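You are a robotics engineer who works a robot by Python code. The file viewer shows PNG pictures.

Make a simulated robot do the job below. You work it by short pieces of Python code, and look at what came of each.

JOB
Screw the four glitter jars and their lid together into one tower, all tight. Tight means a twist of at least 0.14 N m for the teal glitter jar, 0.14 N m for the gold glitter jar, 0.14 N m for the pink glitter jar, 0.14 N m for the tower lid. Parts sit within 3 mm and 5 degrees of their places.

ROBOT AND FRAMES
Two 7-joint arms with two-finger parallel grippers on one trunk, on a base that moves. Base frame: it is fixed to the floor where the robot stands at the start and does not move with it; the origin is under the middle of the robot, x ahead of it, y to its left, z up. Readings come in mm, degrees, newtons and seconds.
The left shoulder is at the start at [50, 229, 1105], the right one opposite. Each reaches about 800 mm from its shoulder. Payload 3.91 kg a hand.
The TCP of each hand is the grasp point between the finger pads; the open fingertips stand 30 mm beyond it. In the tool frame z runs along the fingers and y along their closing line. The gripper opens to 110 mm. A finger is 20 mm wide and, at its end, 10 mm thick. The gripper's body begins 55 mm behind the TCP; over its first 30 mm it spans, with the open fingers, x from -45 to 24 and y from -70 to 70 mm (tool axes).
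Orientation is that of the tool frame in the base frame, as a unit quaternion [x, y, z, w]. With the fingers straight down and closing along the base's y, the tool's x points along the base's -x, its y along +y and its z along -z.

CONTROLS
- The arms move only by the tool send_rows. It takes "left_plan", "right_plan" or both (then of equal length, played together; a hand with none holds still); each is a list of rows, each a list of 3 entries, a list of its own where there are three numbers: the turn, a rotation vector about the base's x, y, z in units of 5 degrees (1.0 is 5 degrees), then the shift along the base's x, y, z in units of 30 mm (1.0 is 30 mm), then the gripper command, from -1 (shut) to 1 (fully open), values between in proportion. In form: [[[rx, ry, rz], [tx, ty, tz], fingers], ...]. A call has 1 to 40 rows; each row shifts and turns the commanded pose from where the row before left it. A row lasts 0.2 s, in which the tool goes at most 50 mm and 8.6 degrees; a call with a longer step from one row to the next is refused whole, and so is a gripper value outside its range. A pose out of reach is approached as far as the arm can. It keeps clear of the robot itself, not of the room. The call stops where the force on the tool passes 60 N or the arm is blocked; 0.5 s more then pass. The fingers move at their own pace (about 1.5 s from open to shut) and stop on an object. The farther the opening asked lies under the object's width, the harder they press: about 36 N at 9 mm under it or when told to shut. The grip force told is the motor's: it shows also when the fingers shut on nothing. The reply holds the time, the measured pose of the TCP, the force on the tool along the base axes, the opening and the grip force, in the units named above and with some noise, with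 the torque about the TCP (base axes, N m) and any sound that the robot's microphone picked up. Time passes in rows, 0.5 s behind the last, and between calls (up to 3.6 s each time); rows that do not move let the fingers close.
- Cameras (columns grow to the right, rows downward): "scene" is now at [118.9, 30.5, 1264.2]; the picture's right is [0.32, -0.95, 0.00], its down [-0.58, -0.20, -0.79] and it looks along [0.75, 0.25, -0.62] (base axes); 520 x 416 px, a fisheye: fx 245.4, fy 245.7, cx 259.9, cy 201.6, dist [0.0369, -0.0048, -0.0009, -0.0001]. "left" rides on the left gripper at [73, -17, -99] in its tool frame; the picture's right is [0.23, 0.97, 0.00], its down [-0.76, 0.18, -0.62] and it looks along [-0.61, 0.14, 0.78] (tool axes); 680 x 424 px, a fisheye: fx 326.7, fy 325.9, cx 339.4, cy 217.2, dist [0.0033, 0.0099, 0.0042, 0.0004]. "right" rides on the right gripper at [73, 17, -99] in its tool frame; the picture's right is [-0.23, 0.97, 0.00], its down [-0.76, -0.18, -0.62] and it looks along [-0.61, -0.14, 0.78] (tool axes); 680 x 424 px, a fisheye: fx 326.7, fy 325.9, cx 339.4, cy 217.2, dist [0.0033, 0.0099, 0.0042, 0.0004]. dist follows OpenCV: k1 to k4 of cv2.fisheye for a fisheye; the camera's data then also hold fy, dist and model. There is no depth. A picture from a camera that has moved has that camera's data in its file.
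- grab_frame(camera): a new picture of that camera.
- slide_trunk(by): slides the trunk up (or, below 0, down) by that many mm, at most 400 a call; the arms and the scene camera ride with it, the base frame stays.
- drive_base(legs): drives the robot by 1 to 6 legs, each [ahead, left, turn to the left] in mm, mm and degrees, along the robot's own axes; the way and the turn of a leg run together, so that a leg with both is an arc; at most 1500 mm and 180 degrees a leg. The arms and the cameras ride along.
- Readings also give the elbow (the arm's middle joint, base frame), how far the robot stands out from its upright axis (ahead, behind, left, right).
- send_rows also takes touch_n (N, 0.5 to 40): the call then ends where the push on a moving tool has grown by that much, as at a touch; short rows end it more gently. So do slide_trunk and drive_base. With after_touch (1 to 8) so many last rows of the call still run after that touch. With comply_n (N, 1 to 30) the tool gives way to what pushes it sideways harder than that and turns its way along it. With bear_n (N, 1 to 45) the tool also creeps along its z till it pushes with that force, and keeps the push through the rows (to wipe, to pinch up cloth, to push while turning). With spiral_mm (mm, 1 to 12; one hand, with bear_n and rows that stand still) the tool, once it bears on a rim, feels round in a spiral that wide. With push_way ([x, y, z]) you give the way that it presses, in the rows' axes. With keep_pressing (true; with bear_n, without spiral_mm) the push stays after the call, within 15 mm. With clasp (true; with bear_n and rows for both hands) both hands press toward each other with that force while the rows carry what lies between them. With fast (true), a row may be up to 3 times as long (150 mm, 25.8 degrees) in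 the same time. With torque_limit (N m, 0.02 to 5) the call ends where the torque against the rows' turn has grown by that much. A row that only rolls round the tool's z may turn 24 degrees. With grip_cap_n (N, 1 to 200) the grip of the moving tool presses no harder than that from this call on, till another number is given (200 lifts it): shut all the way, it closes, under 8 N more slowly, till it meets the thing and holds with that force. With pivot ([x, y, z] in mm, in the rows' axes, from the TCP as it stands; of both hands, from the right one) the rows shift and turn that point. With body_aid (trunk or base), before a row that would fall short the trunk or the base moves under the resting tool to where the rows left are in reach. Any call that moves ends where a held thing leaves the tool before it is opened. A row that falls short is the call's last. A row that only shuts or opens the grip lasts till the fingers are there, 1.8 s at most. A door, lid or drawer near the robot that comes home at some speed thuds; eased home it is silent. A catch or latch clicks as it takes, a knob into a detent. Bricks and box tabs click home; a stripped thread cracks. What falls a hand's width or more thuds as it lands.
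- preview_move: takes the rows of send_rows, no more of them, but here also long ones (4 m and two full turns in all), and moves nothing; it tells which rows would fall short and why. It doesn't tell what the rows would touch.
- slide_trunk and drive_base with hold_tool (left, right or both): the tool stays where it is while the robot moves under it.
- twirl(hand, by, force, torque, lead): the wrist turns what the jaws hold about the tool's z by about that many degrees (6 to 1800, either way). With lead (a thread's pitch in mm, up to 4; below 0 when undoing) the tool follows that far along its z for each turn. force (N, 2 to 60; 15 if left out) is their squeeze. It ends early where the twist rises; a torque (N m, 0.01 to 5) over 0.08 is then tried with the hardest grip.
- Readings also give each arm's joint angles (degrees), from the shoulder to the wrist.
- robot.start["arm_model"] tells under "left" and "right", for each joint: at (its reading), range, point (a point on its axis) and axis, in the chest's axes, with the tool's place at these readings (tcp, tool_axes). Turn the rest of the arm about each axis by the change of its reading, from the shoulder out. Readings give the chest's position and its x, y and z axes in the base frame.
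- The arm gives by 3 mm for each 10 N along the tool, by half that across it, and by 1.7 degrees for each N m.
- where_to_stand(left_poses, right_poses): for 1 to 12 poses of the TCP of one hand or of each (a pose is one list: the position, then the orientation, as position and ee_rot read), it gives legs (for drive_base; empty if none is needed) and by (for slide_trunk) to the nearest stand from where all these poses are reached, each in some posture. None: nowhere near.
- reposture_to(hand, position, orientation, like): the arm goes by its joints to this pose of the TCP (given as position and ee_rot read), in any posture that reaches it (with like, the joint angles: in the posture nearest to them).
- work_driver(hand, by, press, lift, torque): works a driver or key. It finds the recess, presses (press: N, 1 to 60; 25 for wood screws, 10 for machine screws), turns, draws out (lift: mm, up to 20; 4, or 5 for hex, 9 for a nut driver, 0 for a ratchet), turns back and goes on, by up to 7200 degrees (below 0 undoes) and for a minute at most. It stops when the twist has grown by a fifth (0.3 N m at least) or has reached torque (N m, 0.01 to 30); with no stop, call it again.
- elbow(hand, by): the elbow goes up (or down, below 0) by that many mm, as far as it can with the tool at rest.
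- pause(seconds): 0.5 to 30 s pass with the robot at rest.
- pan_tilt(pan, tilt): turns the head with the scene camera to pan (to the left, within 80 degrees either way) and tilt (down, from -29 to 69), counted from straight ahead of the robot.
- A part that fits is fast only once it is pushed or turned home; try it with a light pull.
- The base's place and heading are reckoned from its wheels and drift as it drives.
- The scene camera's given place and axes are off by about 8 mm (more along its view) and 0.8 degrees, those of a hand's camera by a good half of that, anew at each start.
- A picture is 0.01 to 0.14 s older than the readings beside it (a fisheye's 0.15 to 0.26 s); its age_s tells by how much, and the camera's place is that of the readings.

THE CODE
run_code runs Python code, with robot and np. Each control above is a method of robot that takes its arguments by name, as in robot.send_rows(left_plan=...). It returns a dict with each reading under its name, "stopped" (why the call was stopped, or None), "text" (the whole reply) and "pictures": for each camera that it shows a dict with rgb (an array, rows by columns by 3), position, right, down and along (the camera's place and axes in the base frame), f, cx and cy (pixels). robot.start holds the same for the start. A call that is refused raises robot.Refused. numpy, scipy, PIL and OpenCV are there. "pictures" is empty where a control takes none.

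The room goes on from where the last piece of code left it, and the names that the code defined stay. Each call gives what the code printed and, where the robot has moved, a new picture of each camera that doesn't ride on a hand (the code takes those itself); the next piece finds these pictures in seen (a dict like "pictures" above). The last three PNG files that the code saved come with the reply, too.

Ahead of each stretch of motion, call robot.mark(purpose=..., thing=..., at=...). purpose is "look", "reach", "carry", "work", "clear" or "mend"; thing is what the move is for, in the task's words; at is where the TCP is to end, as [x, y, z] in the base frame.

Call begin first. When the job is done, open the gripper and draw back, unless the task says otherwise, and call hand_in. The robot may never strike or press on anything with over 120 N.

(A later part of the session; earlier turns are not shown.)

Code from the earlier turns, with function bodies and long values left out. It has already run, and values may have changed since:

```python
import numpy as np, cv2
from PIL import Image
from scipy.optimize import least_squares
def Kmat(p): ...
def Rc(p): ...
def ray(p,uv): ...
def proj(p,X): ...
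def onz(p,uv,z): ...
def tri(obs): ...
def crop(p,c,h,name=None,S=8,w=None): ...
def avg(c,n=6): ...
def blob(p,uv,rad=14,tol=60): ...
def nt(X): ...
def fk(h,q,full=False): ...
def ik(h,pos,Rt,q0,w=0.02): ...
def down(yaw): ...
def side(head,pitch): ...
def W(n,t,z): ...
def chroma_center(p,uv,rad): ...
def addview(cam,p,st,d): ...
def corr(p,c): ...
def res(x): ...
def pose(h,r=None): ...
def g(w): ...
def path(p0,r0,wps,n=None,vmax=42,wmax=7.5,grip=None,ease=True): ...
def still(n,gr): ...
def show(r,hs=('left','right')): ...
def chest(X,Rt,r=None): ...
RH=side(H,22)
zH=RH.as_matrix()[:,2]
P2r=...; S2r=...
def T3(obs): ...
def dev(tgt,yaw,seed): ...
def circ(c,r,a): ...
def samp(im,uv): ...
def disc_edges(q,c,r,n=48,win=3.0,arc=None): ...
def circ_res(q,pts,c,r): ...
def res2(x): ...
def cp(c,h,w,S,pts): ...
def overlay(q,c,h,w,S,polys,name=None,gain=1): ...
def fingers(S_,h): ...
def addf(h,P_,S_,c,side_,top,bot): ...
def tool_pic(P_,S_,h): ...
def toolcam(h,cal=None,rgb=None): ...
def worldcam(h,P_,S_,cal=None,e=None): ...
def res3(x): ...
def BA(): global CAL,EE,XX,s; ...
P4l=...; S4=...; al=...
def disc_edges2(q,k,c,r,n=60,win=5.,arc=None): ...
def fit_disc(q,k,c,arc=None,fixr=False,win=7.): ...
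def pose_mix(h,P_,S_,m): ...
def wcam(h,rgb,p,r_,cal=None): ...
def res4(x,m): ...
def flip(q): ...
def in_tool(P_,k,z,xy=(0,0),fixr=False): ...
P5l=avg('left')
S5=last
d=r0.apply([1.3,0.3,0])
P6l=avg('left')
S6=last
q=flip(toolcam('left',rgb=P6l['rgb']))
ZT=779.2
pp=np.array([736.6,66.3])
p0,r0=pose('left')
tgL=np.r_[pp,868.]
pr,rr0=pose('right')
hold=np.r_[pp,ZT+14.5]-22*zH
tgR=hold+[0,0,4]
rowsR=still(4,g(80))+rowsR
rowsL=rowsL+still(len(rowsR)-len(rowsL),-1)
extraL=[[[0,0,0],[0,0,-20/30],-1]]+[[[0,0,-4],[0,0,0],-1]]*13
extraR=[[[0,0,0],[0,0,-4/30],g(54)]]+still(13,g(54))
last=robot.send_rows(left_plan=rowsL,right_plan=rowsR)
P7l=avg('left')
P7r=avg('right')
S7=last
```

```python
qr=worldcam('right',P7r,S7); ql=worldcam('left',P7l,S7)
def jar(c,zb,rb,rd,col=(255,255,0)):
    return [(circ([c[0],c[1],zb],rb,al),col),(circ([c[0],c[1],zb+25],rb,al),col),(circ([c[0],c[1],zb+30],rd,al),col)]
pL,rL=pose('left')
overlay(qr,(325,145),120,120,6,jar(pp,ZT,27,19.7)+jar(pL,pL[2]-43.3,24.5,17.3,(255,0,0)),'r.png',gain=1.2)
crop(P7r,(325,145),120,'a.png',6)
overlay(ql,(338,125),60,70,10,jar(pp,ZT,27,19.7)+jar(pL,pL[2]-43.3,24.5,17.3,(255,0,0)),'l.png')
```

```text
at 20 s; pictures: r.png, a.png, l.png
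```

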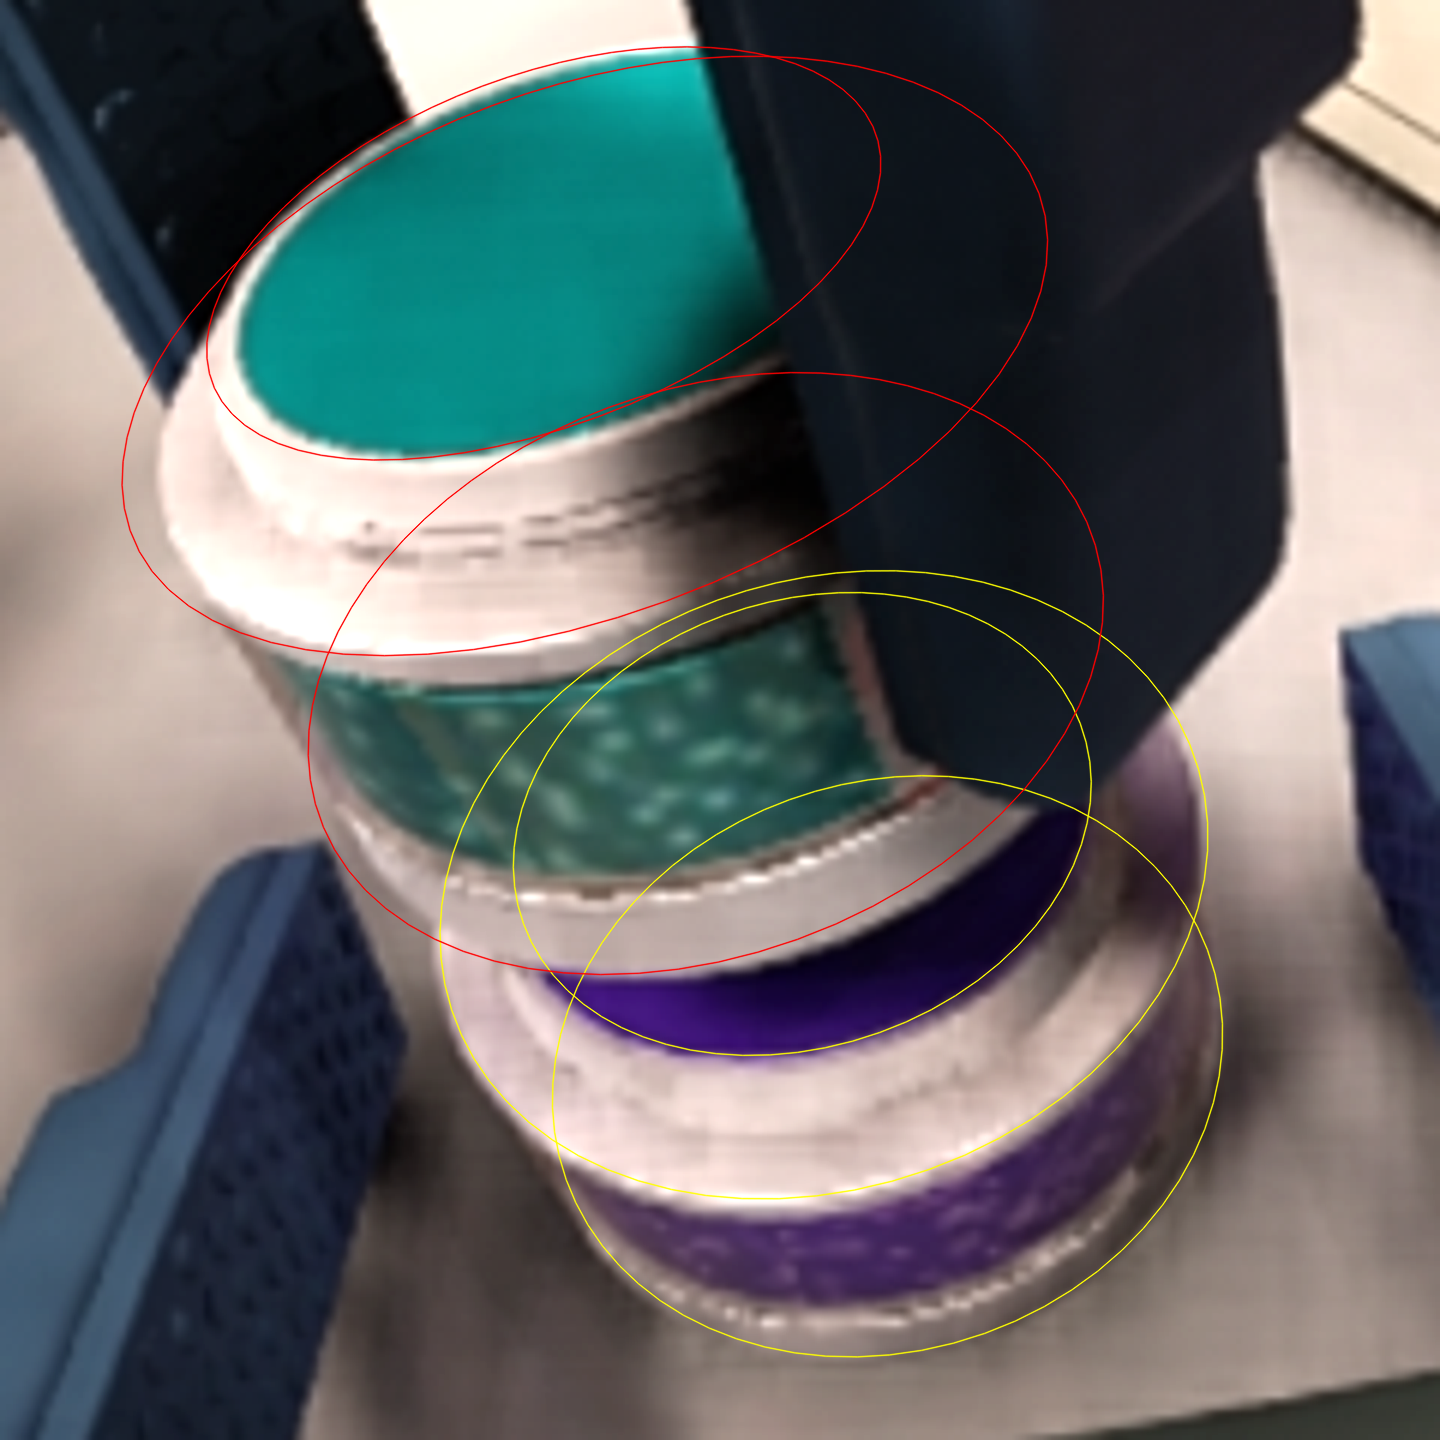

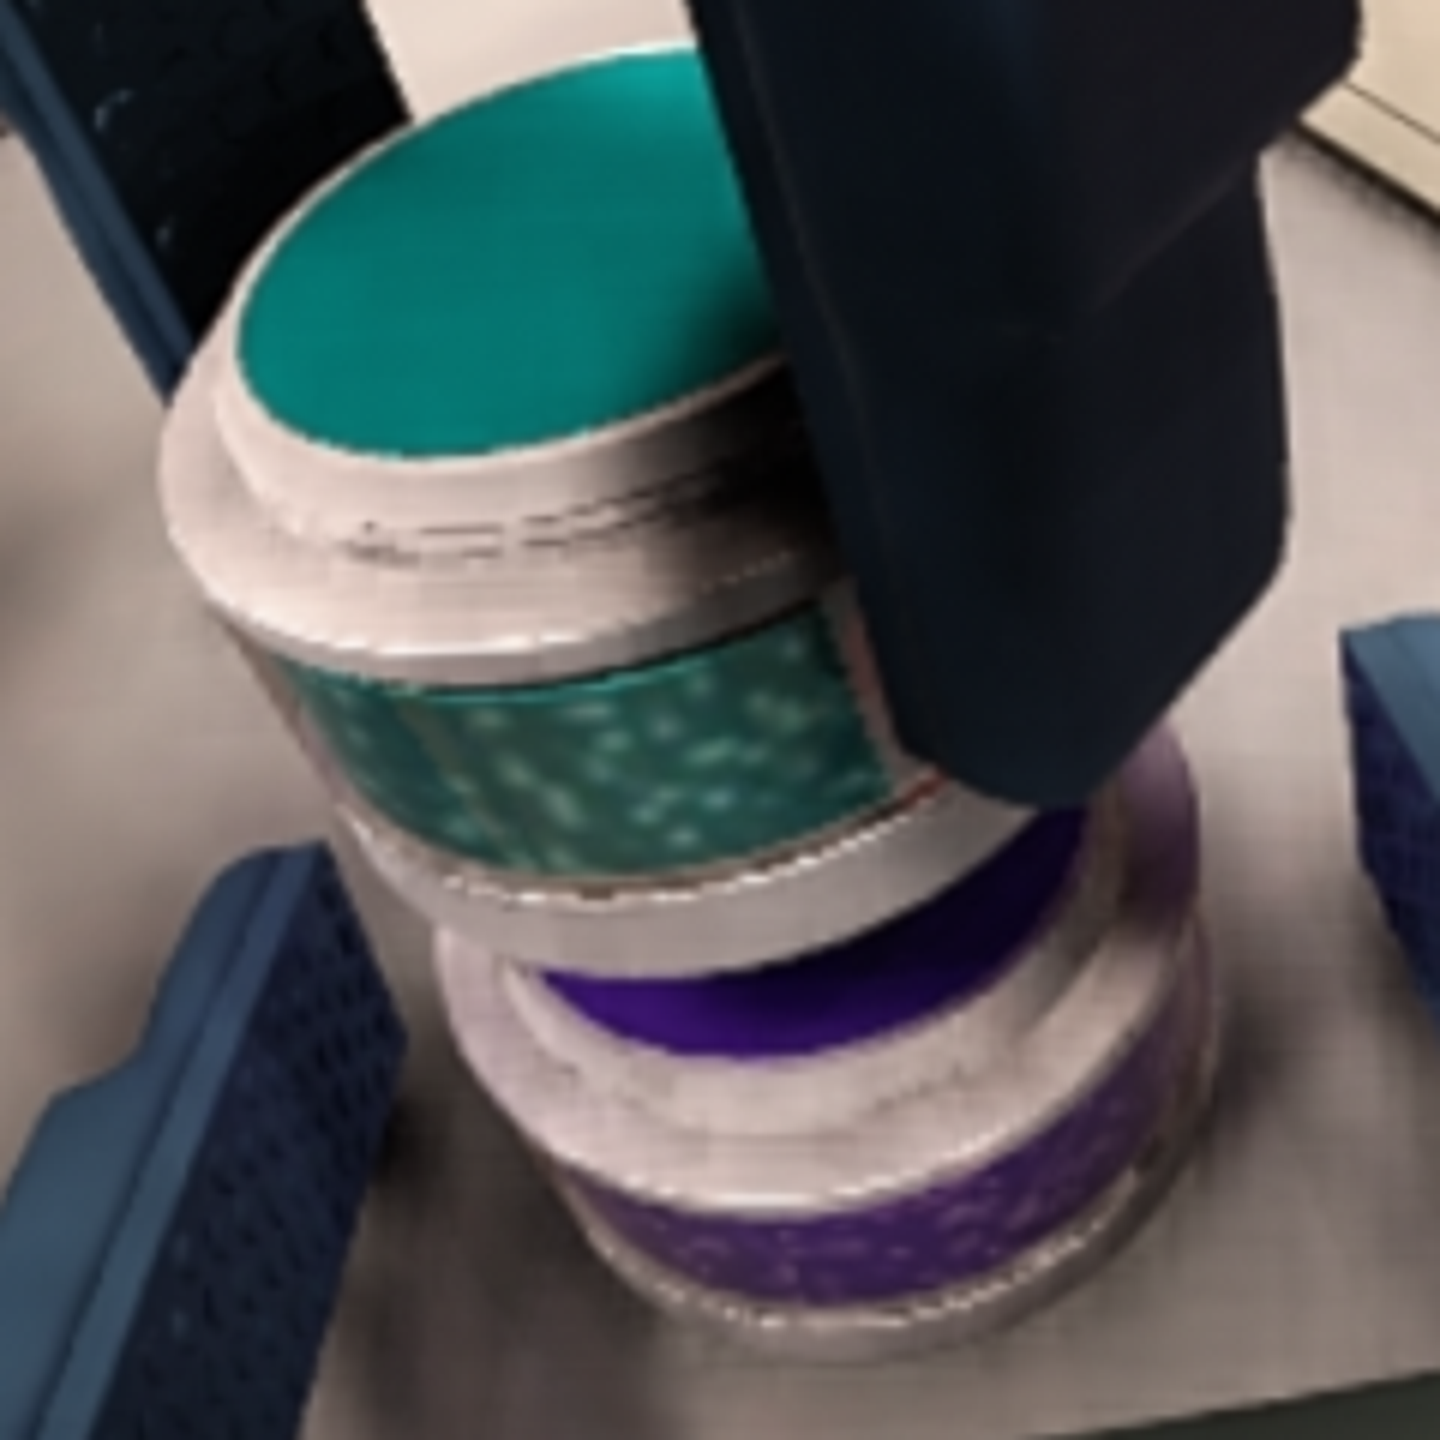

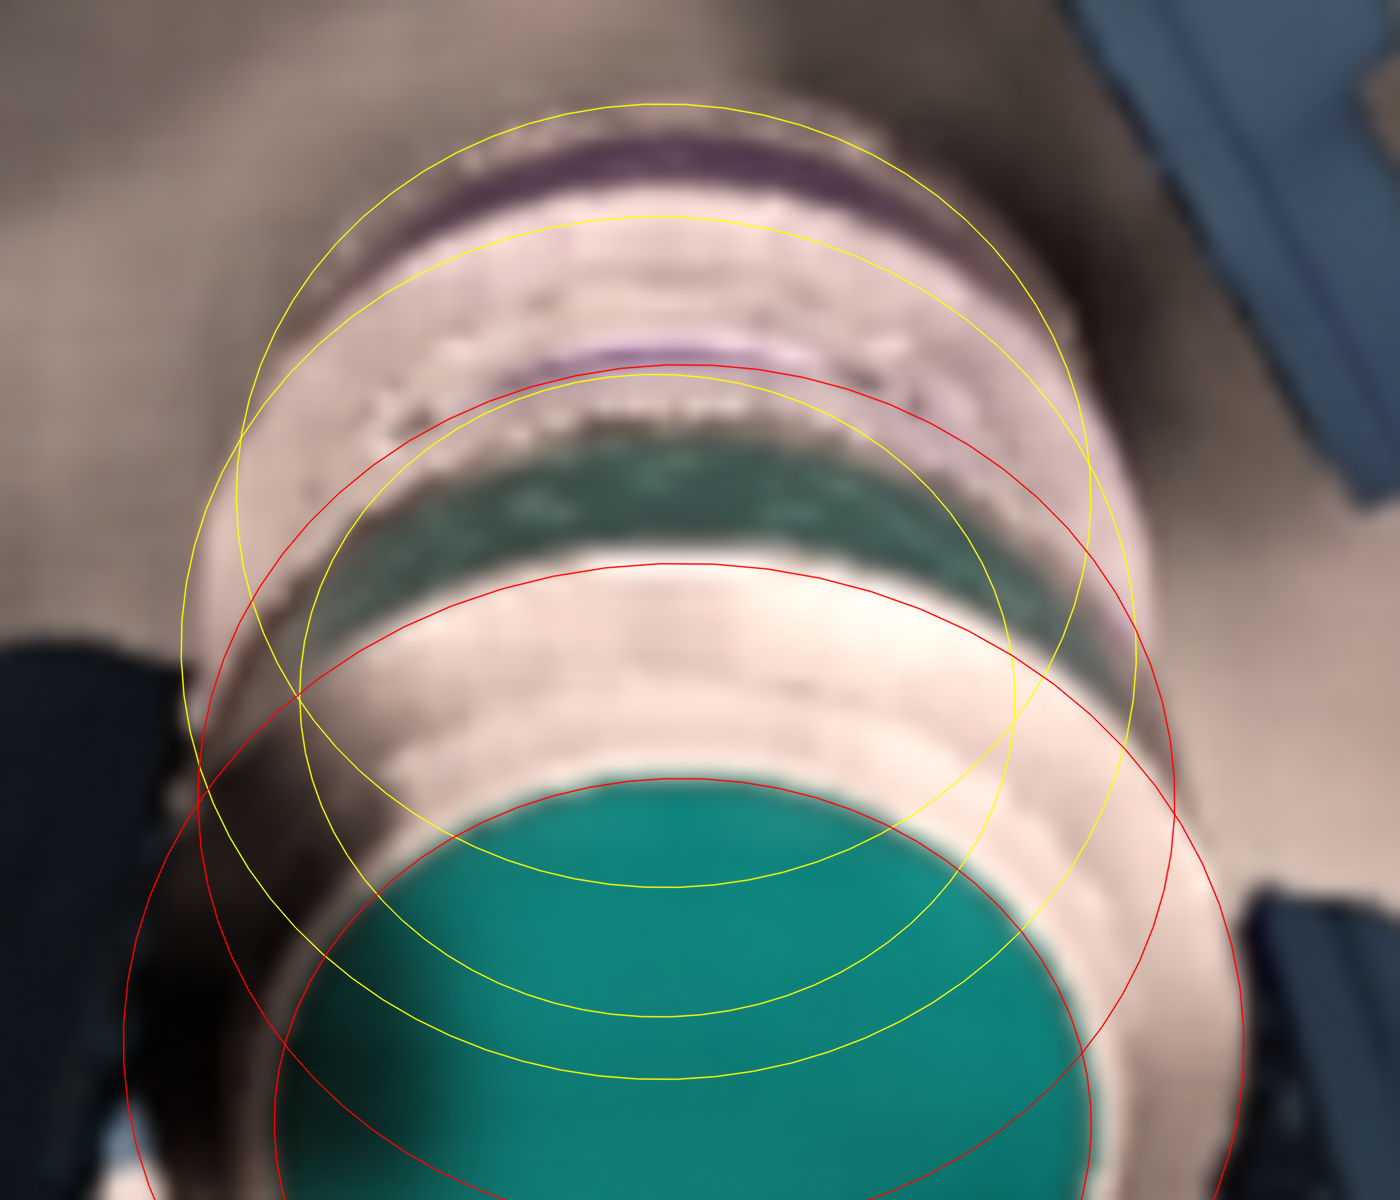

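```python
pr,rr0=pose('right'); d=np.array([730.7,46.6,802.0])-pr
robot.mark(purpose='reach',thing='purple glitter jar',at=[730.7,46.6,802.0])
last=robot.send_rows(right_plan=[[[0,0,0],list(map(float,d/60)),g(70)],[[0,0,0],list(map(float,d/60)),g(64)],[[0,0,0],[0,0,0],-1]]+still(2,-1),grip_cap_n=30); show(last)
P8l=avg('left'); P8r=avg('right'); S8=last
qr=worldcam('right',P8r,S8); ql=worldcam('left',P8l,S8); pL,rL=pose('left')
overlay(qr,(325,140),120,120,6,jar([736.3,66.2],ZT,27,19.7)+jar(pL+[1.2,-.3,0],pL[2]-43.3,24.5,17.3,(255,0,0)),'r.png',gain=1.2)
overlay(ql,(338,125),60,70,10,jar([735.2,66.2],ZT,27,19.7)+jar(pL,pL[2]-43.3,24.5,17.3,(255,0,0)),'l.png')
```

```text
t 21.7 stopped: None
left [734.1  66.4 870.5] z [-0.  0. -1.] xaz -150.0 F [-0.7, -0.4, 0.6] M [-0.01, -0.01, 0.0] w 47.7 gf 17.5 q [101.2, 8.0, -111.0, 91.1, 101.5, -70.9, 97.6]
right [730.6  47.5 803.2] z [ 0.25  0.89 -0.38] xaz 73.9 F [-1.1, 0.4, -0.4] M [-0.01, 0.02, -0.03] w 52.9 gf 27.6 q [73.8, 46.6, -117.2, 113.3, -55.2, -15.2, -57.3]
["right joints allow a turn about the tool's z of: [360.0, -140.0]"]
at 22 s; pictures: scene, r.png, l.png
```

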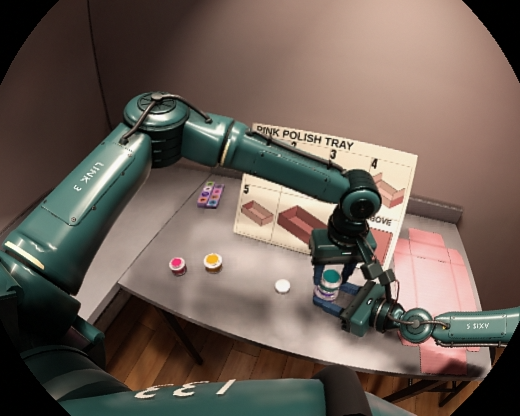

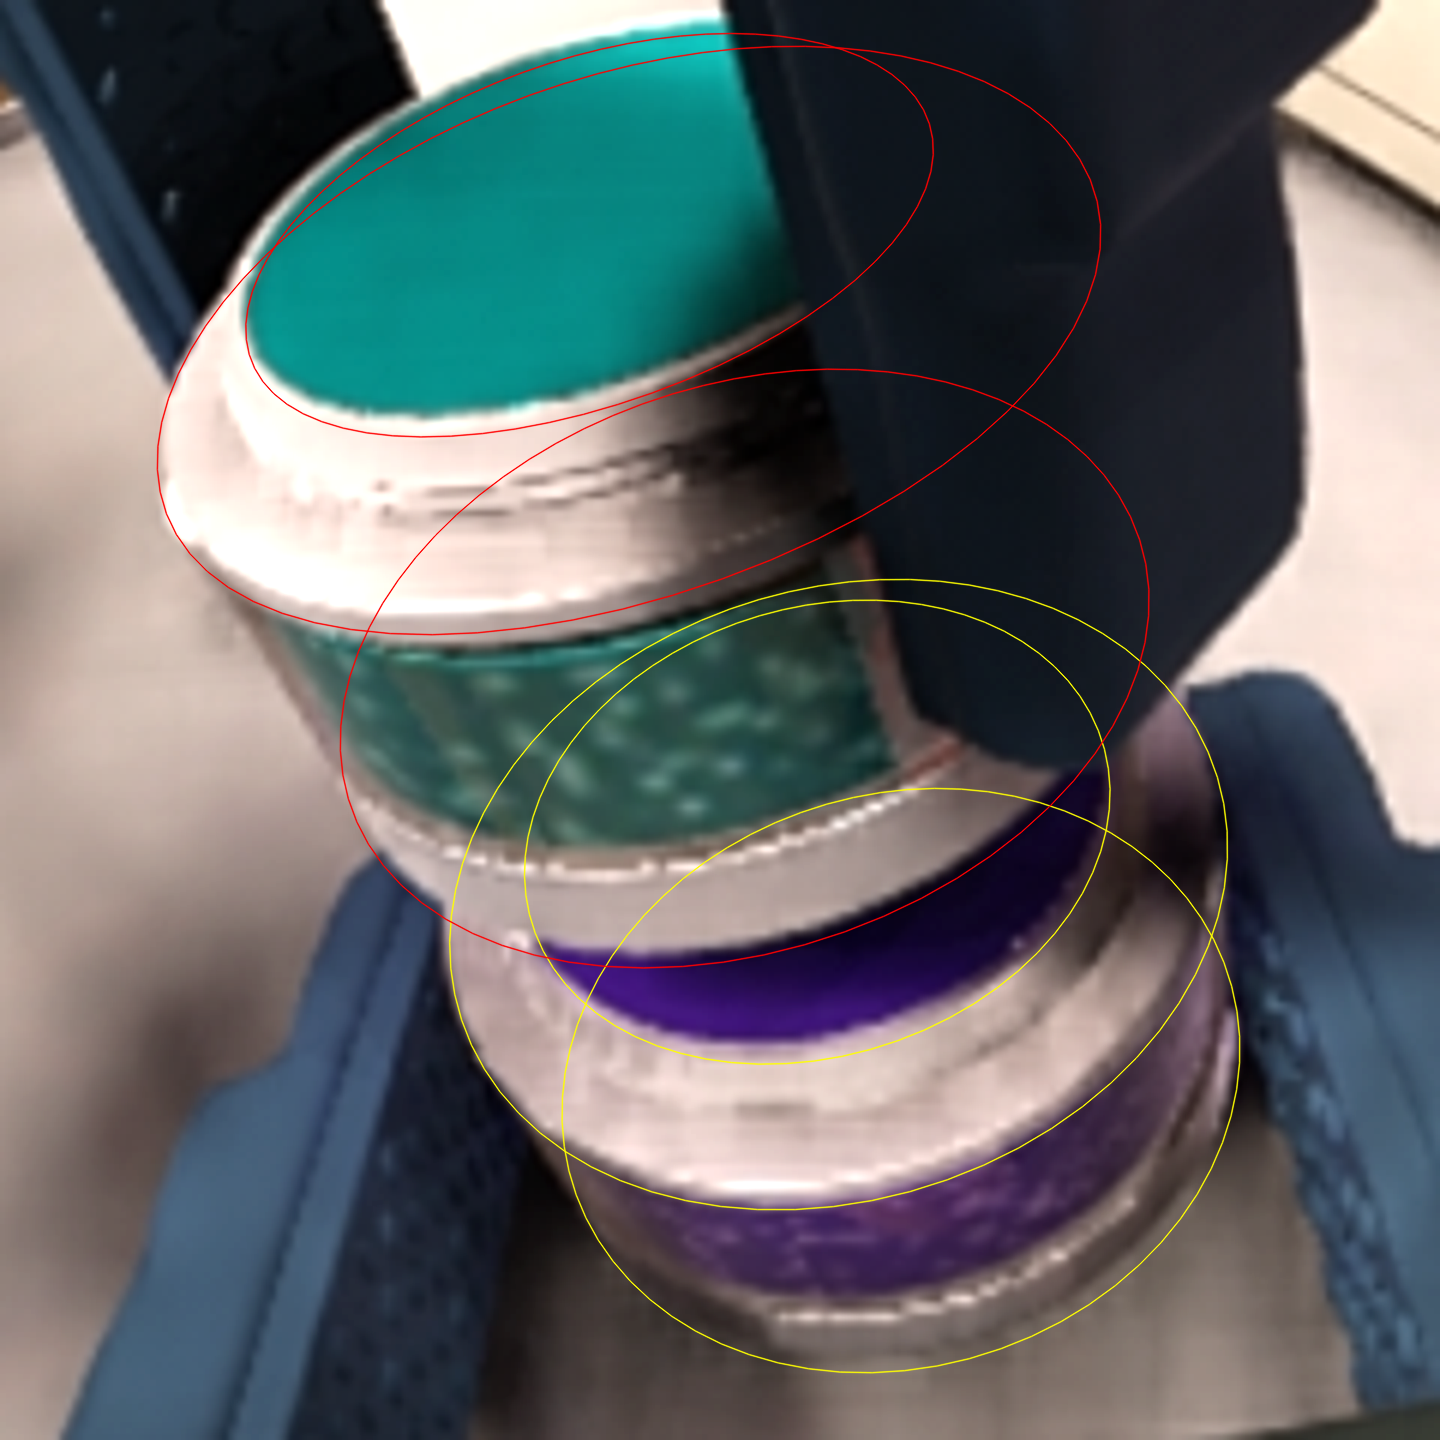

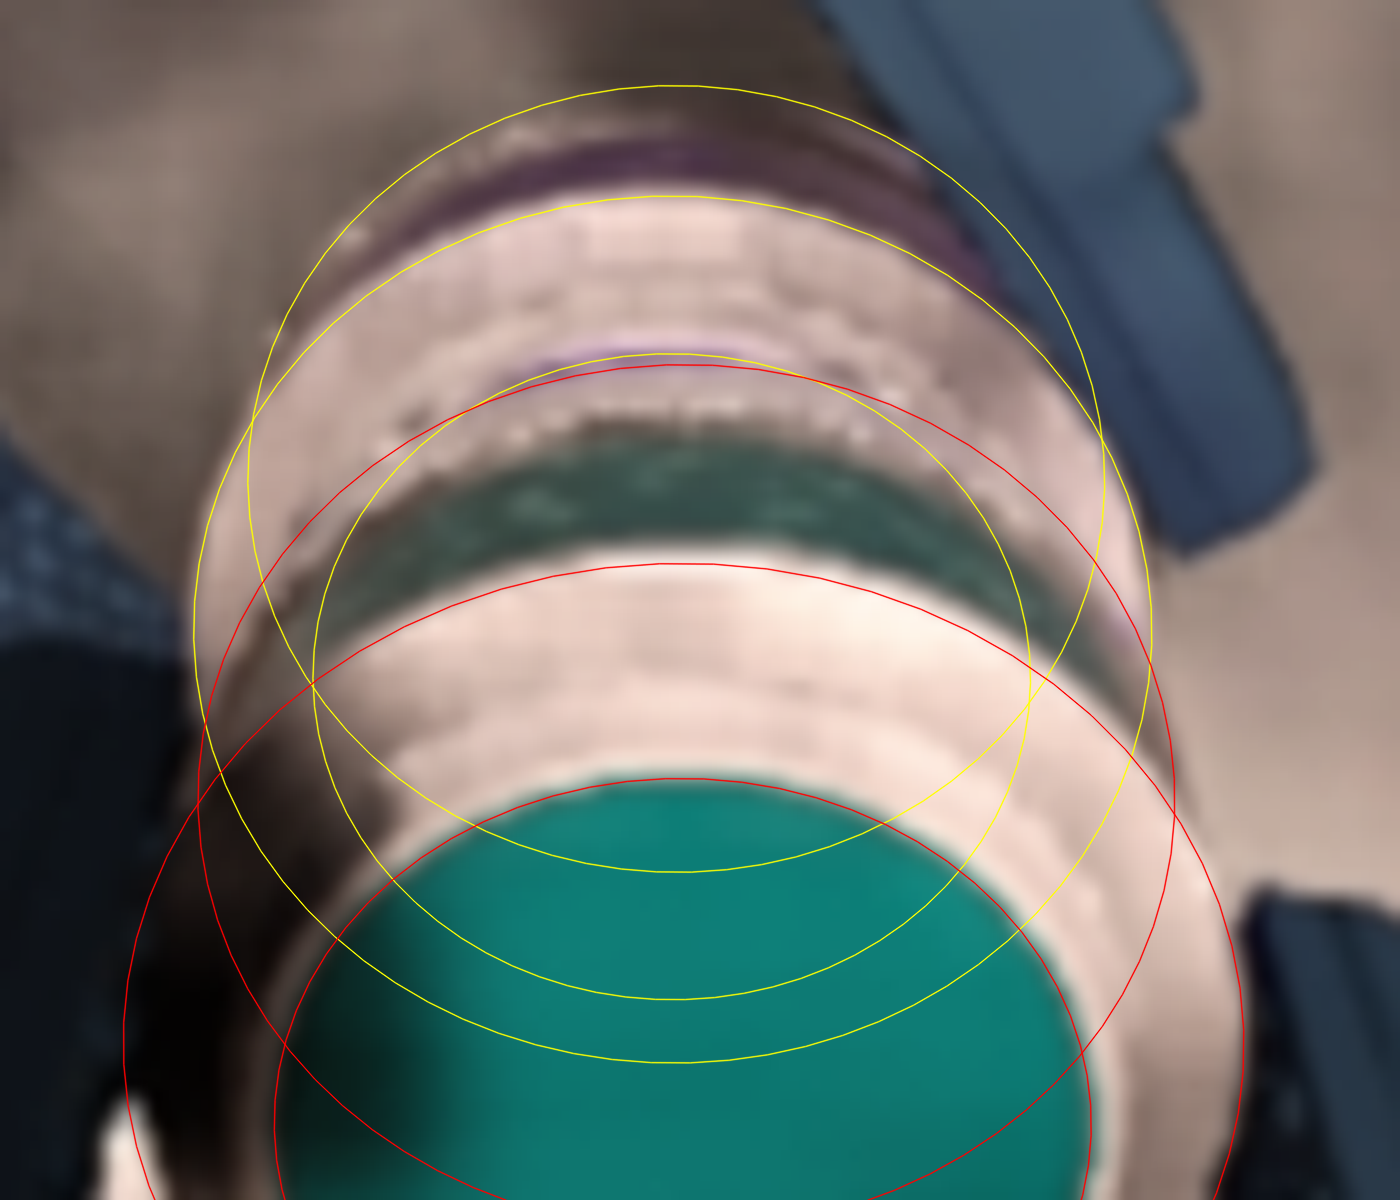

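```python
print('right',P8r['position']-P7r['position'],pose('right',S8)[0]-pose('right',S7)[0])
for P_,S_ in ((P4l,S4),(P5l,S5),(P6l,S6),(P7l,S7),(P8l,S8)): print(pose_mix('left',P_,S_,1)[0],pose('left',S_)[0])
for P_,S_ in ((P2r,S2r),(P7r,S7),(P8r,S8)): print(pose_mix('right',P_,S_,1)[0],pose('right',S_)[0])
qr=wcam('right',P8r['rgb'],*pose_mix('right',P8r,S8,1)); ql=wcam('left',P8l['rgb'],*pose_mix('left',P8l,S8,1))
K=lambda pts: cp((325,140),120,120,6,pts)
pd=K([(550,945),(600,995),(680,1032),(770,1043),(860,1030),(950,992),(1040,925),(1095,845)])
psh=K([(443,940),(470,1050),(560,1140),(680,1185),(790,1192),(920,1160),(1060,1085),(1160,990),(1222,850)])
tb=K([(420,895),(520,940),(640,955),(760,942),(880,903),(980,845),(1050,785)])
for ztab in (779,780,781):
    f=least_squares(lambda x:np.r_[circ_res(qr,pd,[x[0],x[1],ztab+30],19.8),circ_res(qr,psh,[x[0],x[1],ztab+25],27)],[736,66]); print('purple',ztab,f.x,f.fun.std())
e=disc_edges2(qr,'teal',[735.5,66,858],17.3,win=7)
f=least_squares(lambda x:np.r_[circ_res(qr,e,[x[0],x[1],x[2]+30],17.35),circ_res(qr,tb,x,24.5)],[736,66,828],loss='soft_l1',f_scale=.3); print('teal',f.x,f.fun.std(),len(e))
K2=lambda pts: cp((338,125),60,70,10,pts)
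pd2=K2([(500,385),(580,358),(670,347),(760,357)]); ps2=K2([(195,600),(225,470),(1150,590),(1120,470)])
for ztab in (779,780,781):
    f=least_squares(lambda x:np.r_[circ_res(ql,pd2,[x[0],x[1],ztab+30],19.8),circ_res(ql,ps2,[x[0],x[1],ztab+25],27)],[736,66]); print('purple from left',ztab,f.x,f.fun.std())
```

```text
right [-2.9 -1.2 -0.3] [-1.7  0.2 -1.8]
[761.4  -18.71 857.15] [762.1 -21.4 858.6]
[761.29 -21.09 822.55] [760.9 -19.8 823.5]
[760.13 -20.69 822.76] [760.8 -22.3 822.3]
[735.05  66.57 868.87] [734.1  66.3 870.5]
[735.15  66.68 868.87] [734.1  66.4 870.5]
[687.74 -98.11 871.89] [687.9 -99.6 871.2]
[732.79  47.72 804.34] [732.3  47.3 805. ]
[730.06  46.58 804.09] [730.6  47.5 803.2]
purple 779 [735.89  67.55] 0.9553104404274748
purple 780 [735.88  66.95] 0.8383424119955499
purple 781 [735.88  66.34] 0.7727497826592342
teal [735.01  65.66 828.7 ] 0.3553737834477538 29
purple from left 779 [735.68  65.96] 0.21687535259581495
purple from left 780 [735.46  65.77] 0.35458404336030974
purple from left 781 [735.25  65.58] 0.4962412015687394
at 22 s; pictures: none, as the robot has not moved
```

```python
def dz(v,gr,dx=0,dy=0): return [[0,0,0],[dx/30,dy/30,v/30],gr]
robot.mark(purpose='carry',thing='teal glitter jar',at=[735.2,66.3,850.])
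rows=[dz(-4,-1,.4),dz(-5,-1,.4),dz(-4,-1),dz(-2.5,-1)]+[dz(-1.2,-1)]*8
last=robot.send_rows(left_plan=rows,touch_n=3); show(last)
def view(name='r.png',c=(335,170),h=110,S=6,gain=1.2):
    global Pr; Pr=avg('right',4); overlay(Pr,c,h,h,S,[],name,gain)
view()
```

```text
t 23.3 stopped: stopped in row 6 (left hand): the force on the tool changed by as much as was asked; the commanded pose now lies on the row's line, as far along as the tool got
left [736.6  66.4 855.7] z [-0.  0. -1.] xaz -150.0 F [-0.1, -0.6, -0.4] M [0.02, -0.01, 0.0] w 47.7 gf 17.1 q [99.5, 7.7, -111.8, 90.4, 100.1, -69.8, 97.6]
right [732.   47.8 802.6] z [ 0.25  0.89 -0.38] xaz 73.9 F [-0.5, 0.9, 0.1] M [0.02, -0.03, 0.02] w 52.9 gf 27.7 q [73.8, 46.5, -117.2, 113.2, -55.1, -15.2, -57.3]
["left joints allow a turn about the tool's z of: [270.0, -90.0]", "stopped in row 6 (left hand): the force on the tool changed by as much as was asked; the commanded pose now lies on the row's line, as far along as the tool got"]
at 23 s; pictures: scene, r.png
```

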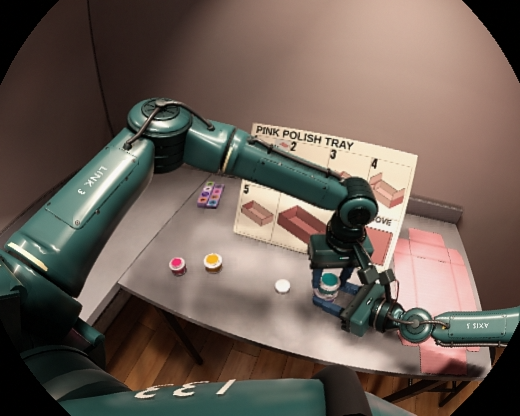

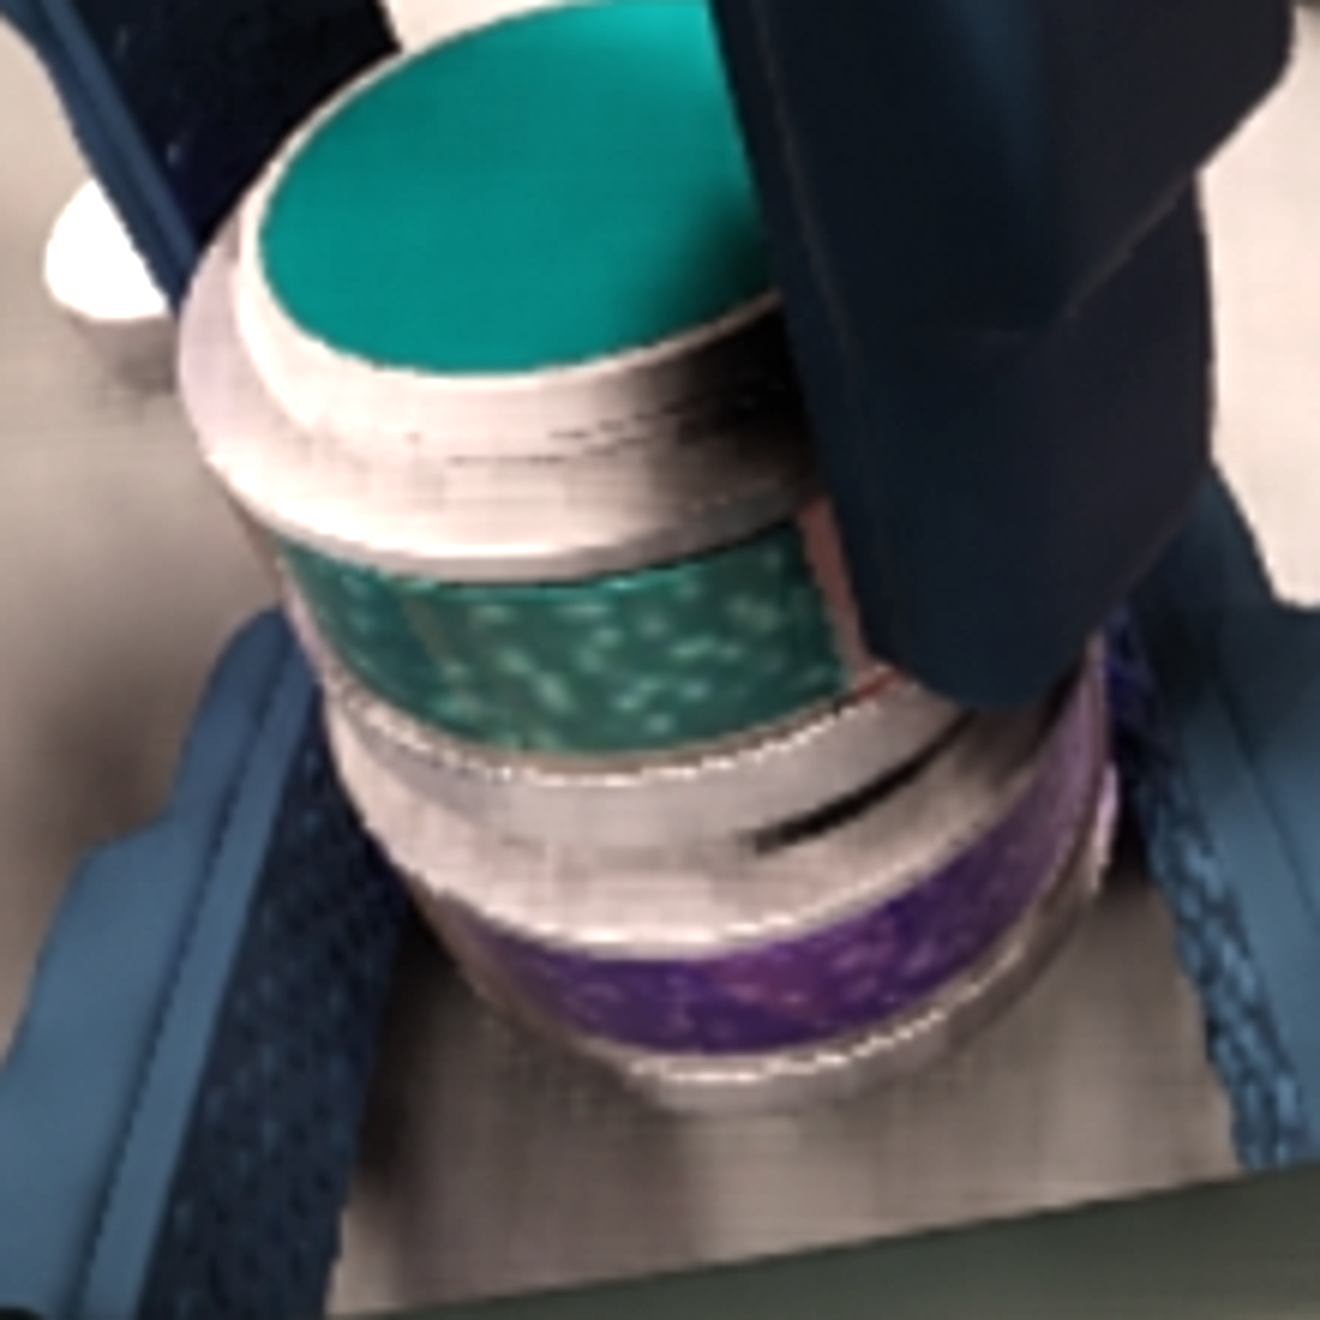

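```python
TR=pose_mix('right',P8r,S8,1)
def rcam(P_): return wcam('right',P_['rgb'],*TR)
qr=rcam(Pr)
K=lambda pts: cp((335,170),110,110,6,pts)
def fit_top(q,k,c,rd,win=8):
    x=np.array(c,float)
    for w_ in (win,4,3):
        e=disc_edges2(q,k,x,rd,n=90,win=w_)
        f=least_squares(lambda x:circ_res(q,e,x,rd),x,loss='soft_l1',f_scale=.3); x=f.x
    return x,len(e),f.fun.std()
print(fit_top(rcam(P8r),'teal',[735,65.7,858.5],17.35))
print(fit_top(qr,'teal',[735.8,65.7,843],17.35))
Pl=avg('left',4); print(in_tool(Pl,'teal',13.3))
c=fit_top(qr,'teal',[735.8,65.7,843],17.35)[0]
overlay(qr,(335,170),110,110,6,jar([735.9,66.4],780.7,27,19.7)+jar(c,c[2]-30,24.5,17.3,(255,0,0)),'r.png',gain=1.2)
print(pose_mix('left',Pl,last,1)[0])
```

```text
(array([734.92,  66.82, 858.08]), 47, np.float64(0.19045550743381148))
(array([736.49,  72.44, 839.62]), 48, np.float64(0.474508459127023))
(array([-0.33,  0.23, 13.3 ]), np.float64(17.05704403399923), 48, np.float64(0.3728849743115575))
[736.63  67.03 854.39]
at 23 s; pictures: r.png
```

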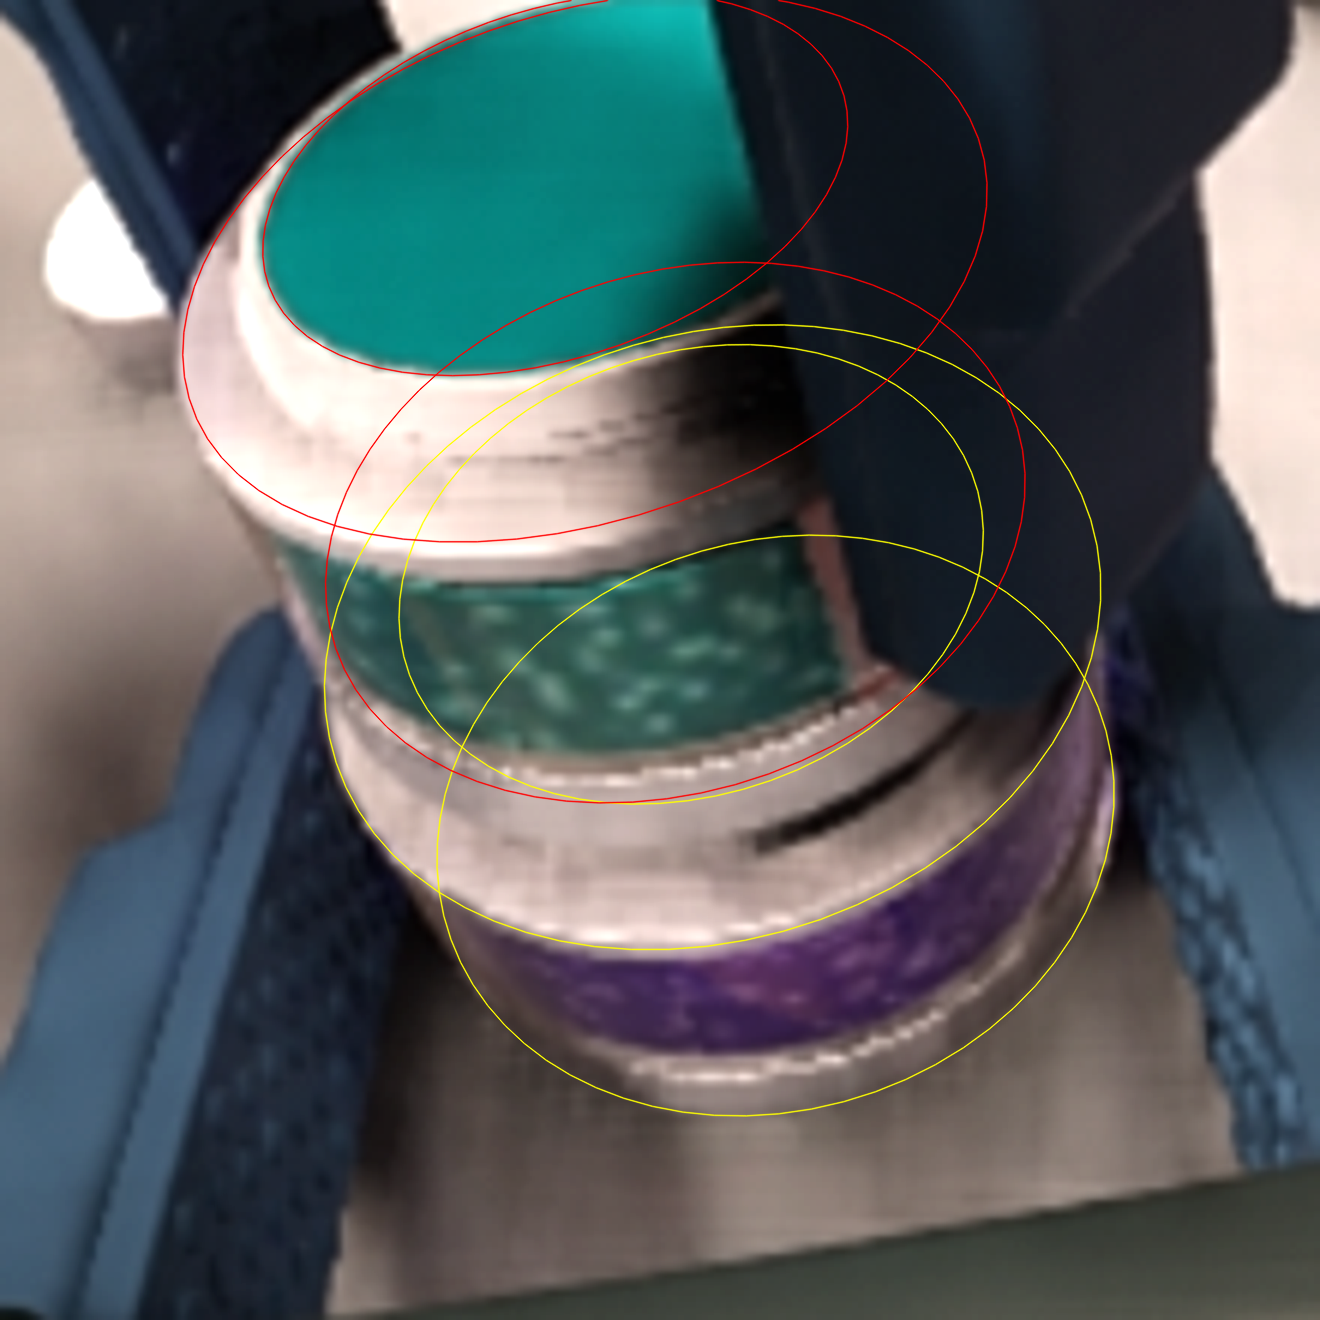

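```python
q=flip(toolcam('left',rgb=Pl['rgb'])); q8=flip(toolcam('left',rgb=P8l['rgb']))
a=overlay(q8,(338,150),80,65,6,jar([0,0],-43.3,24.5,17.35,(255,0,0))); b=overlay(q,(338,150),80,65,6,jar([0,0],-43.3,24.5,17.35,(255,0,0)))
Image.fromarray(np.hstack([a,b])).save('l.png')
overlay(qr,(335,165),115,110,6,jar([735.9,66.4],780.7,27,19.7)+jar([735.9,66.4],813.5,24.5,17.3,(255,0,0)),'r.png',gain=1.2)
```

```text
at 23 s; pictures: l.png, r.png
```

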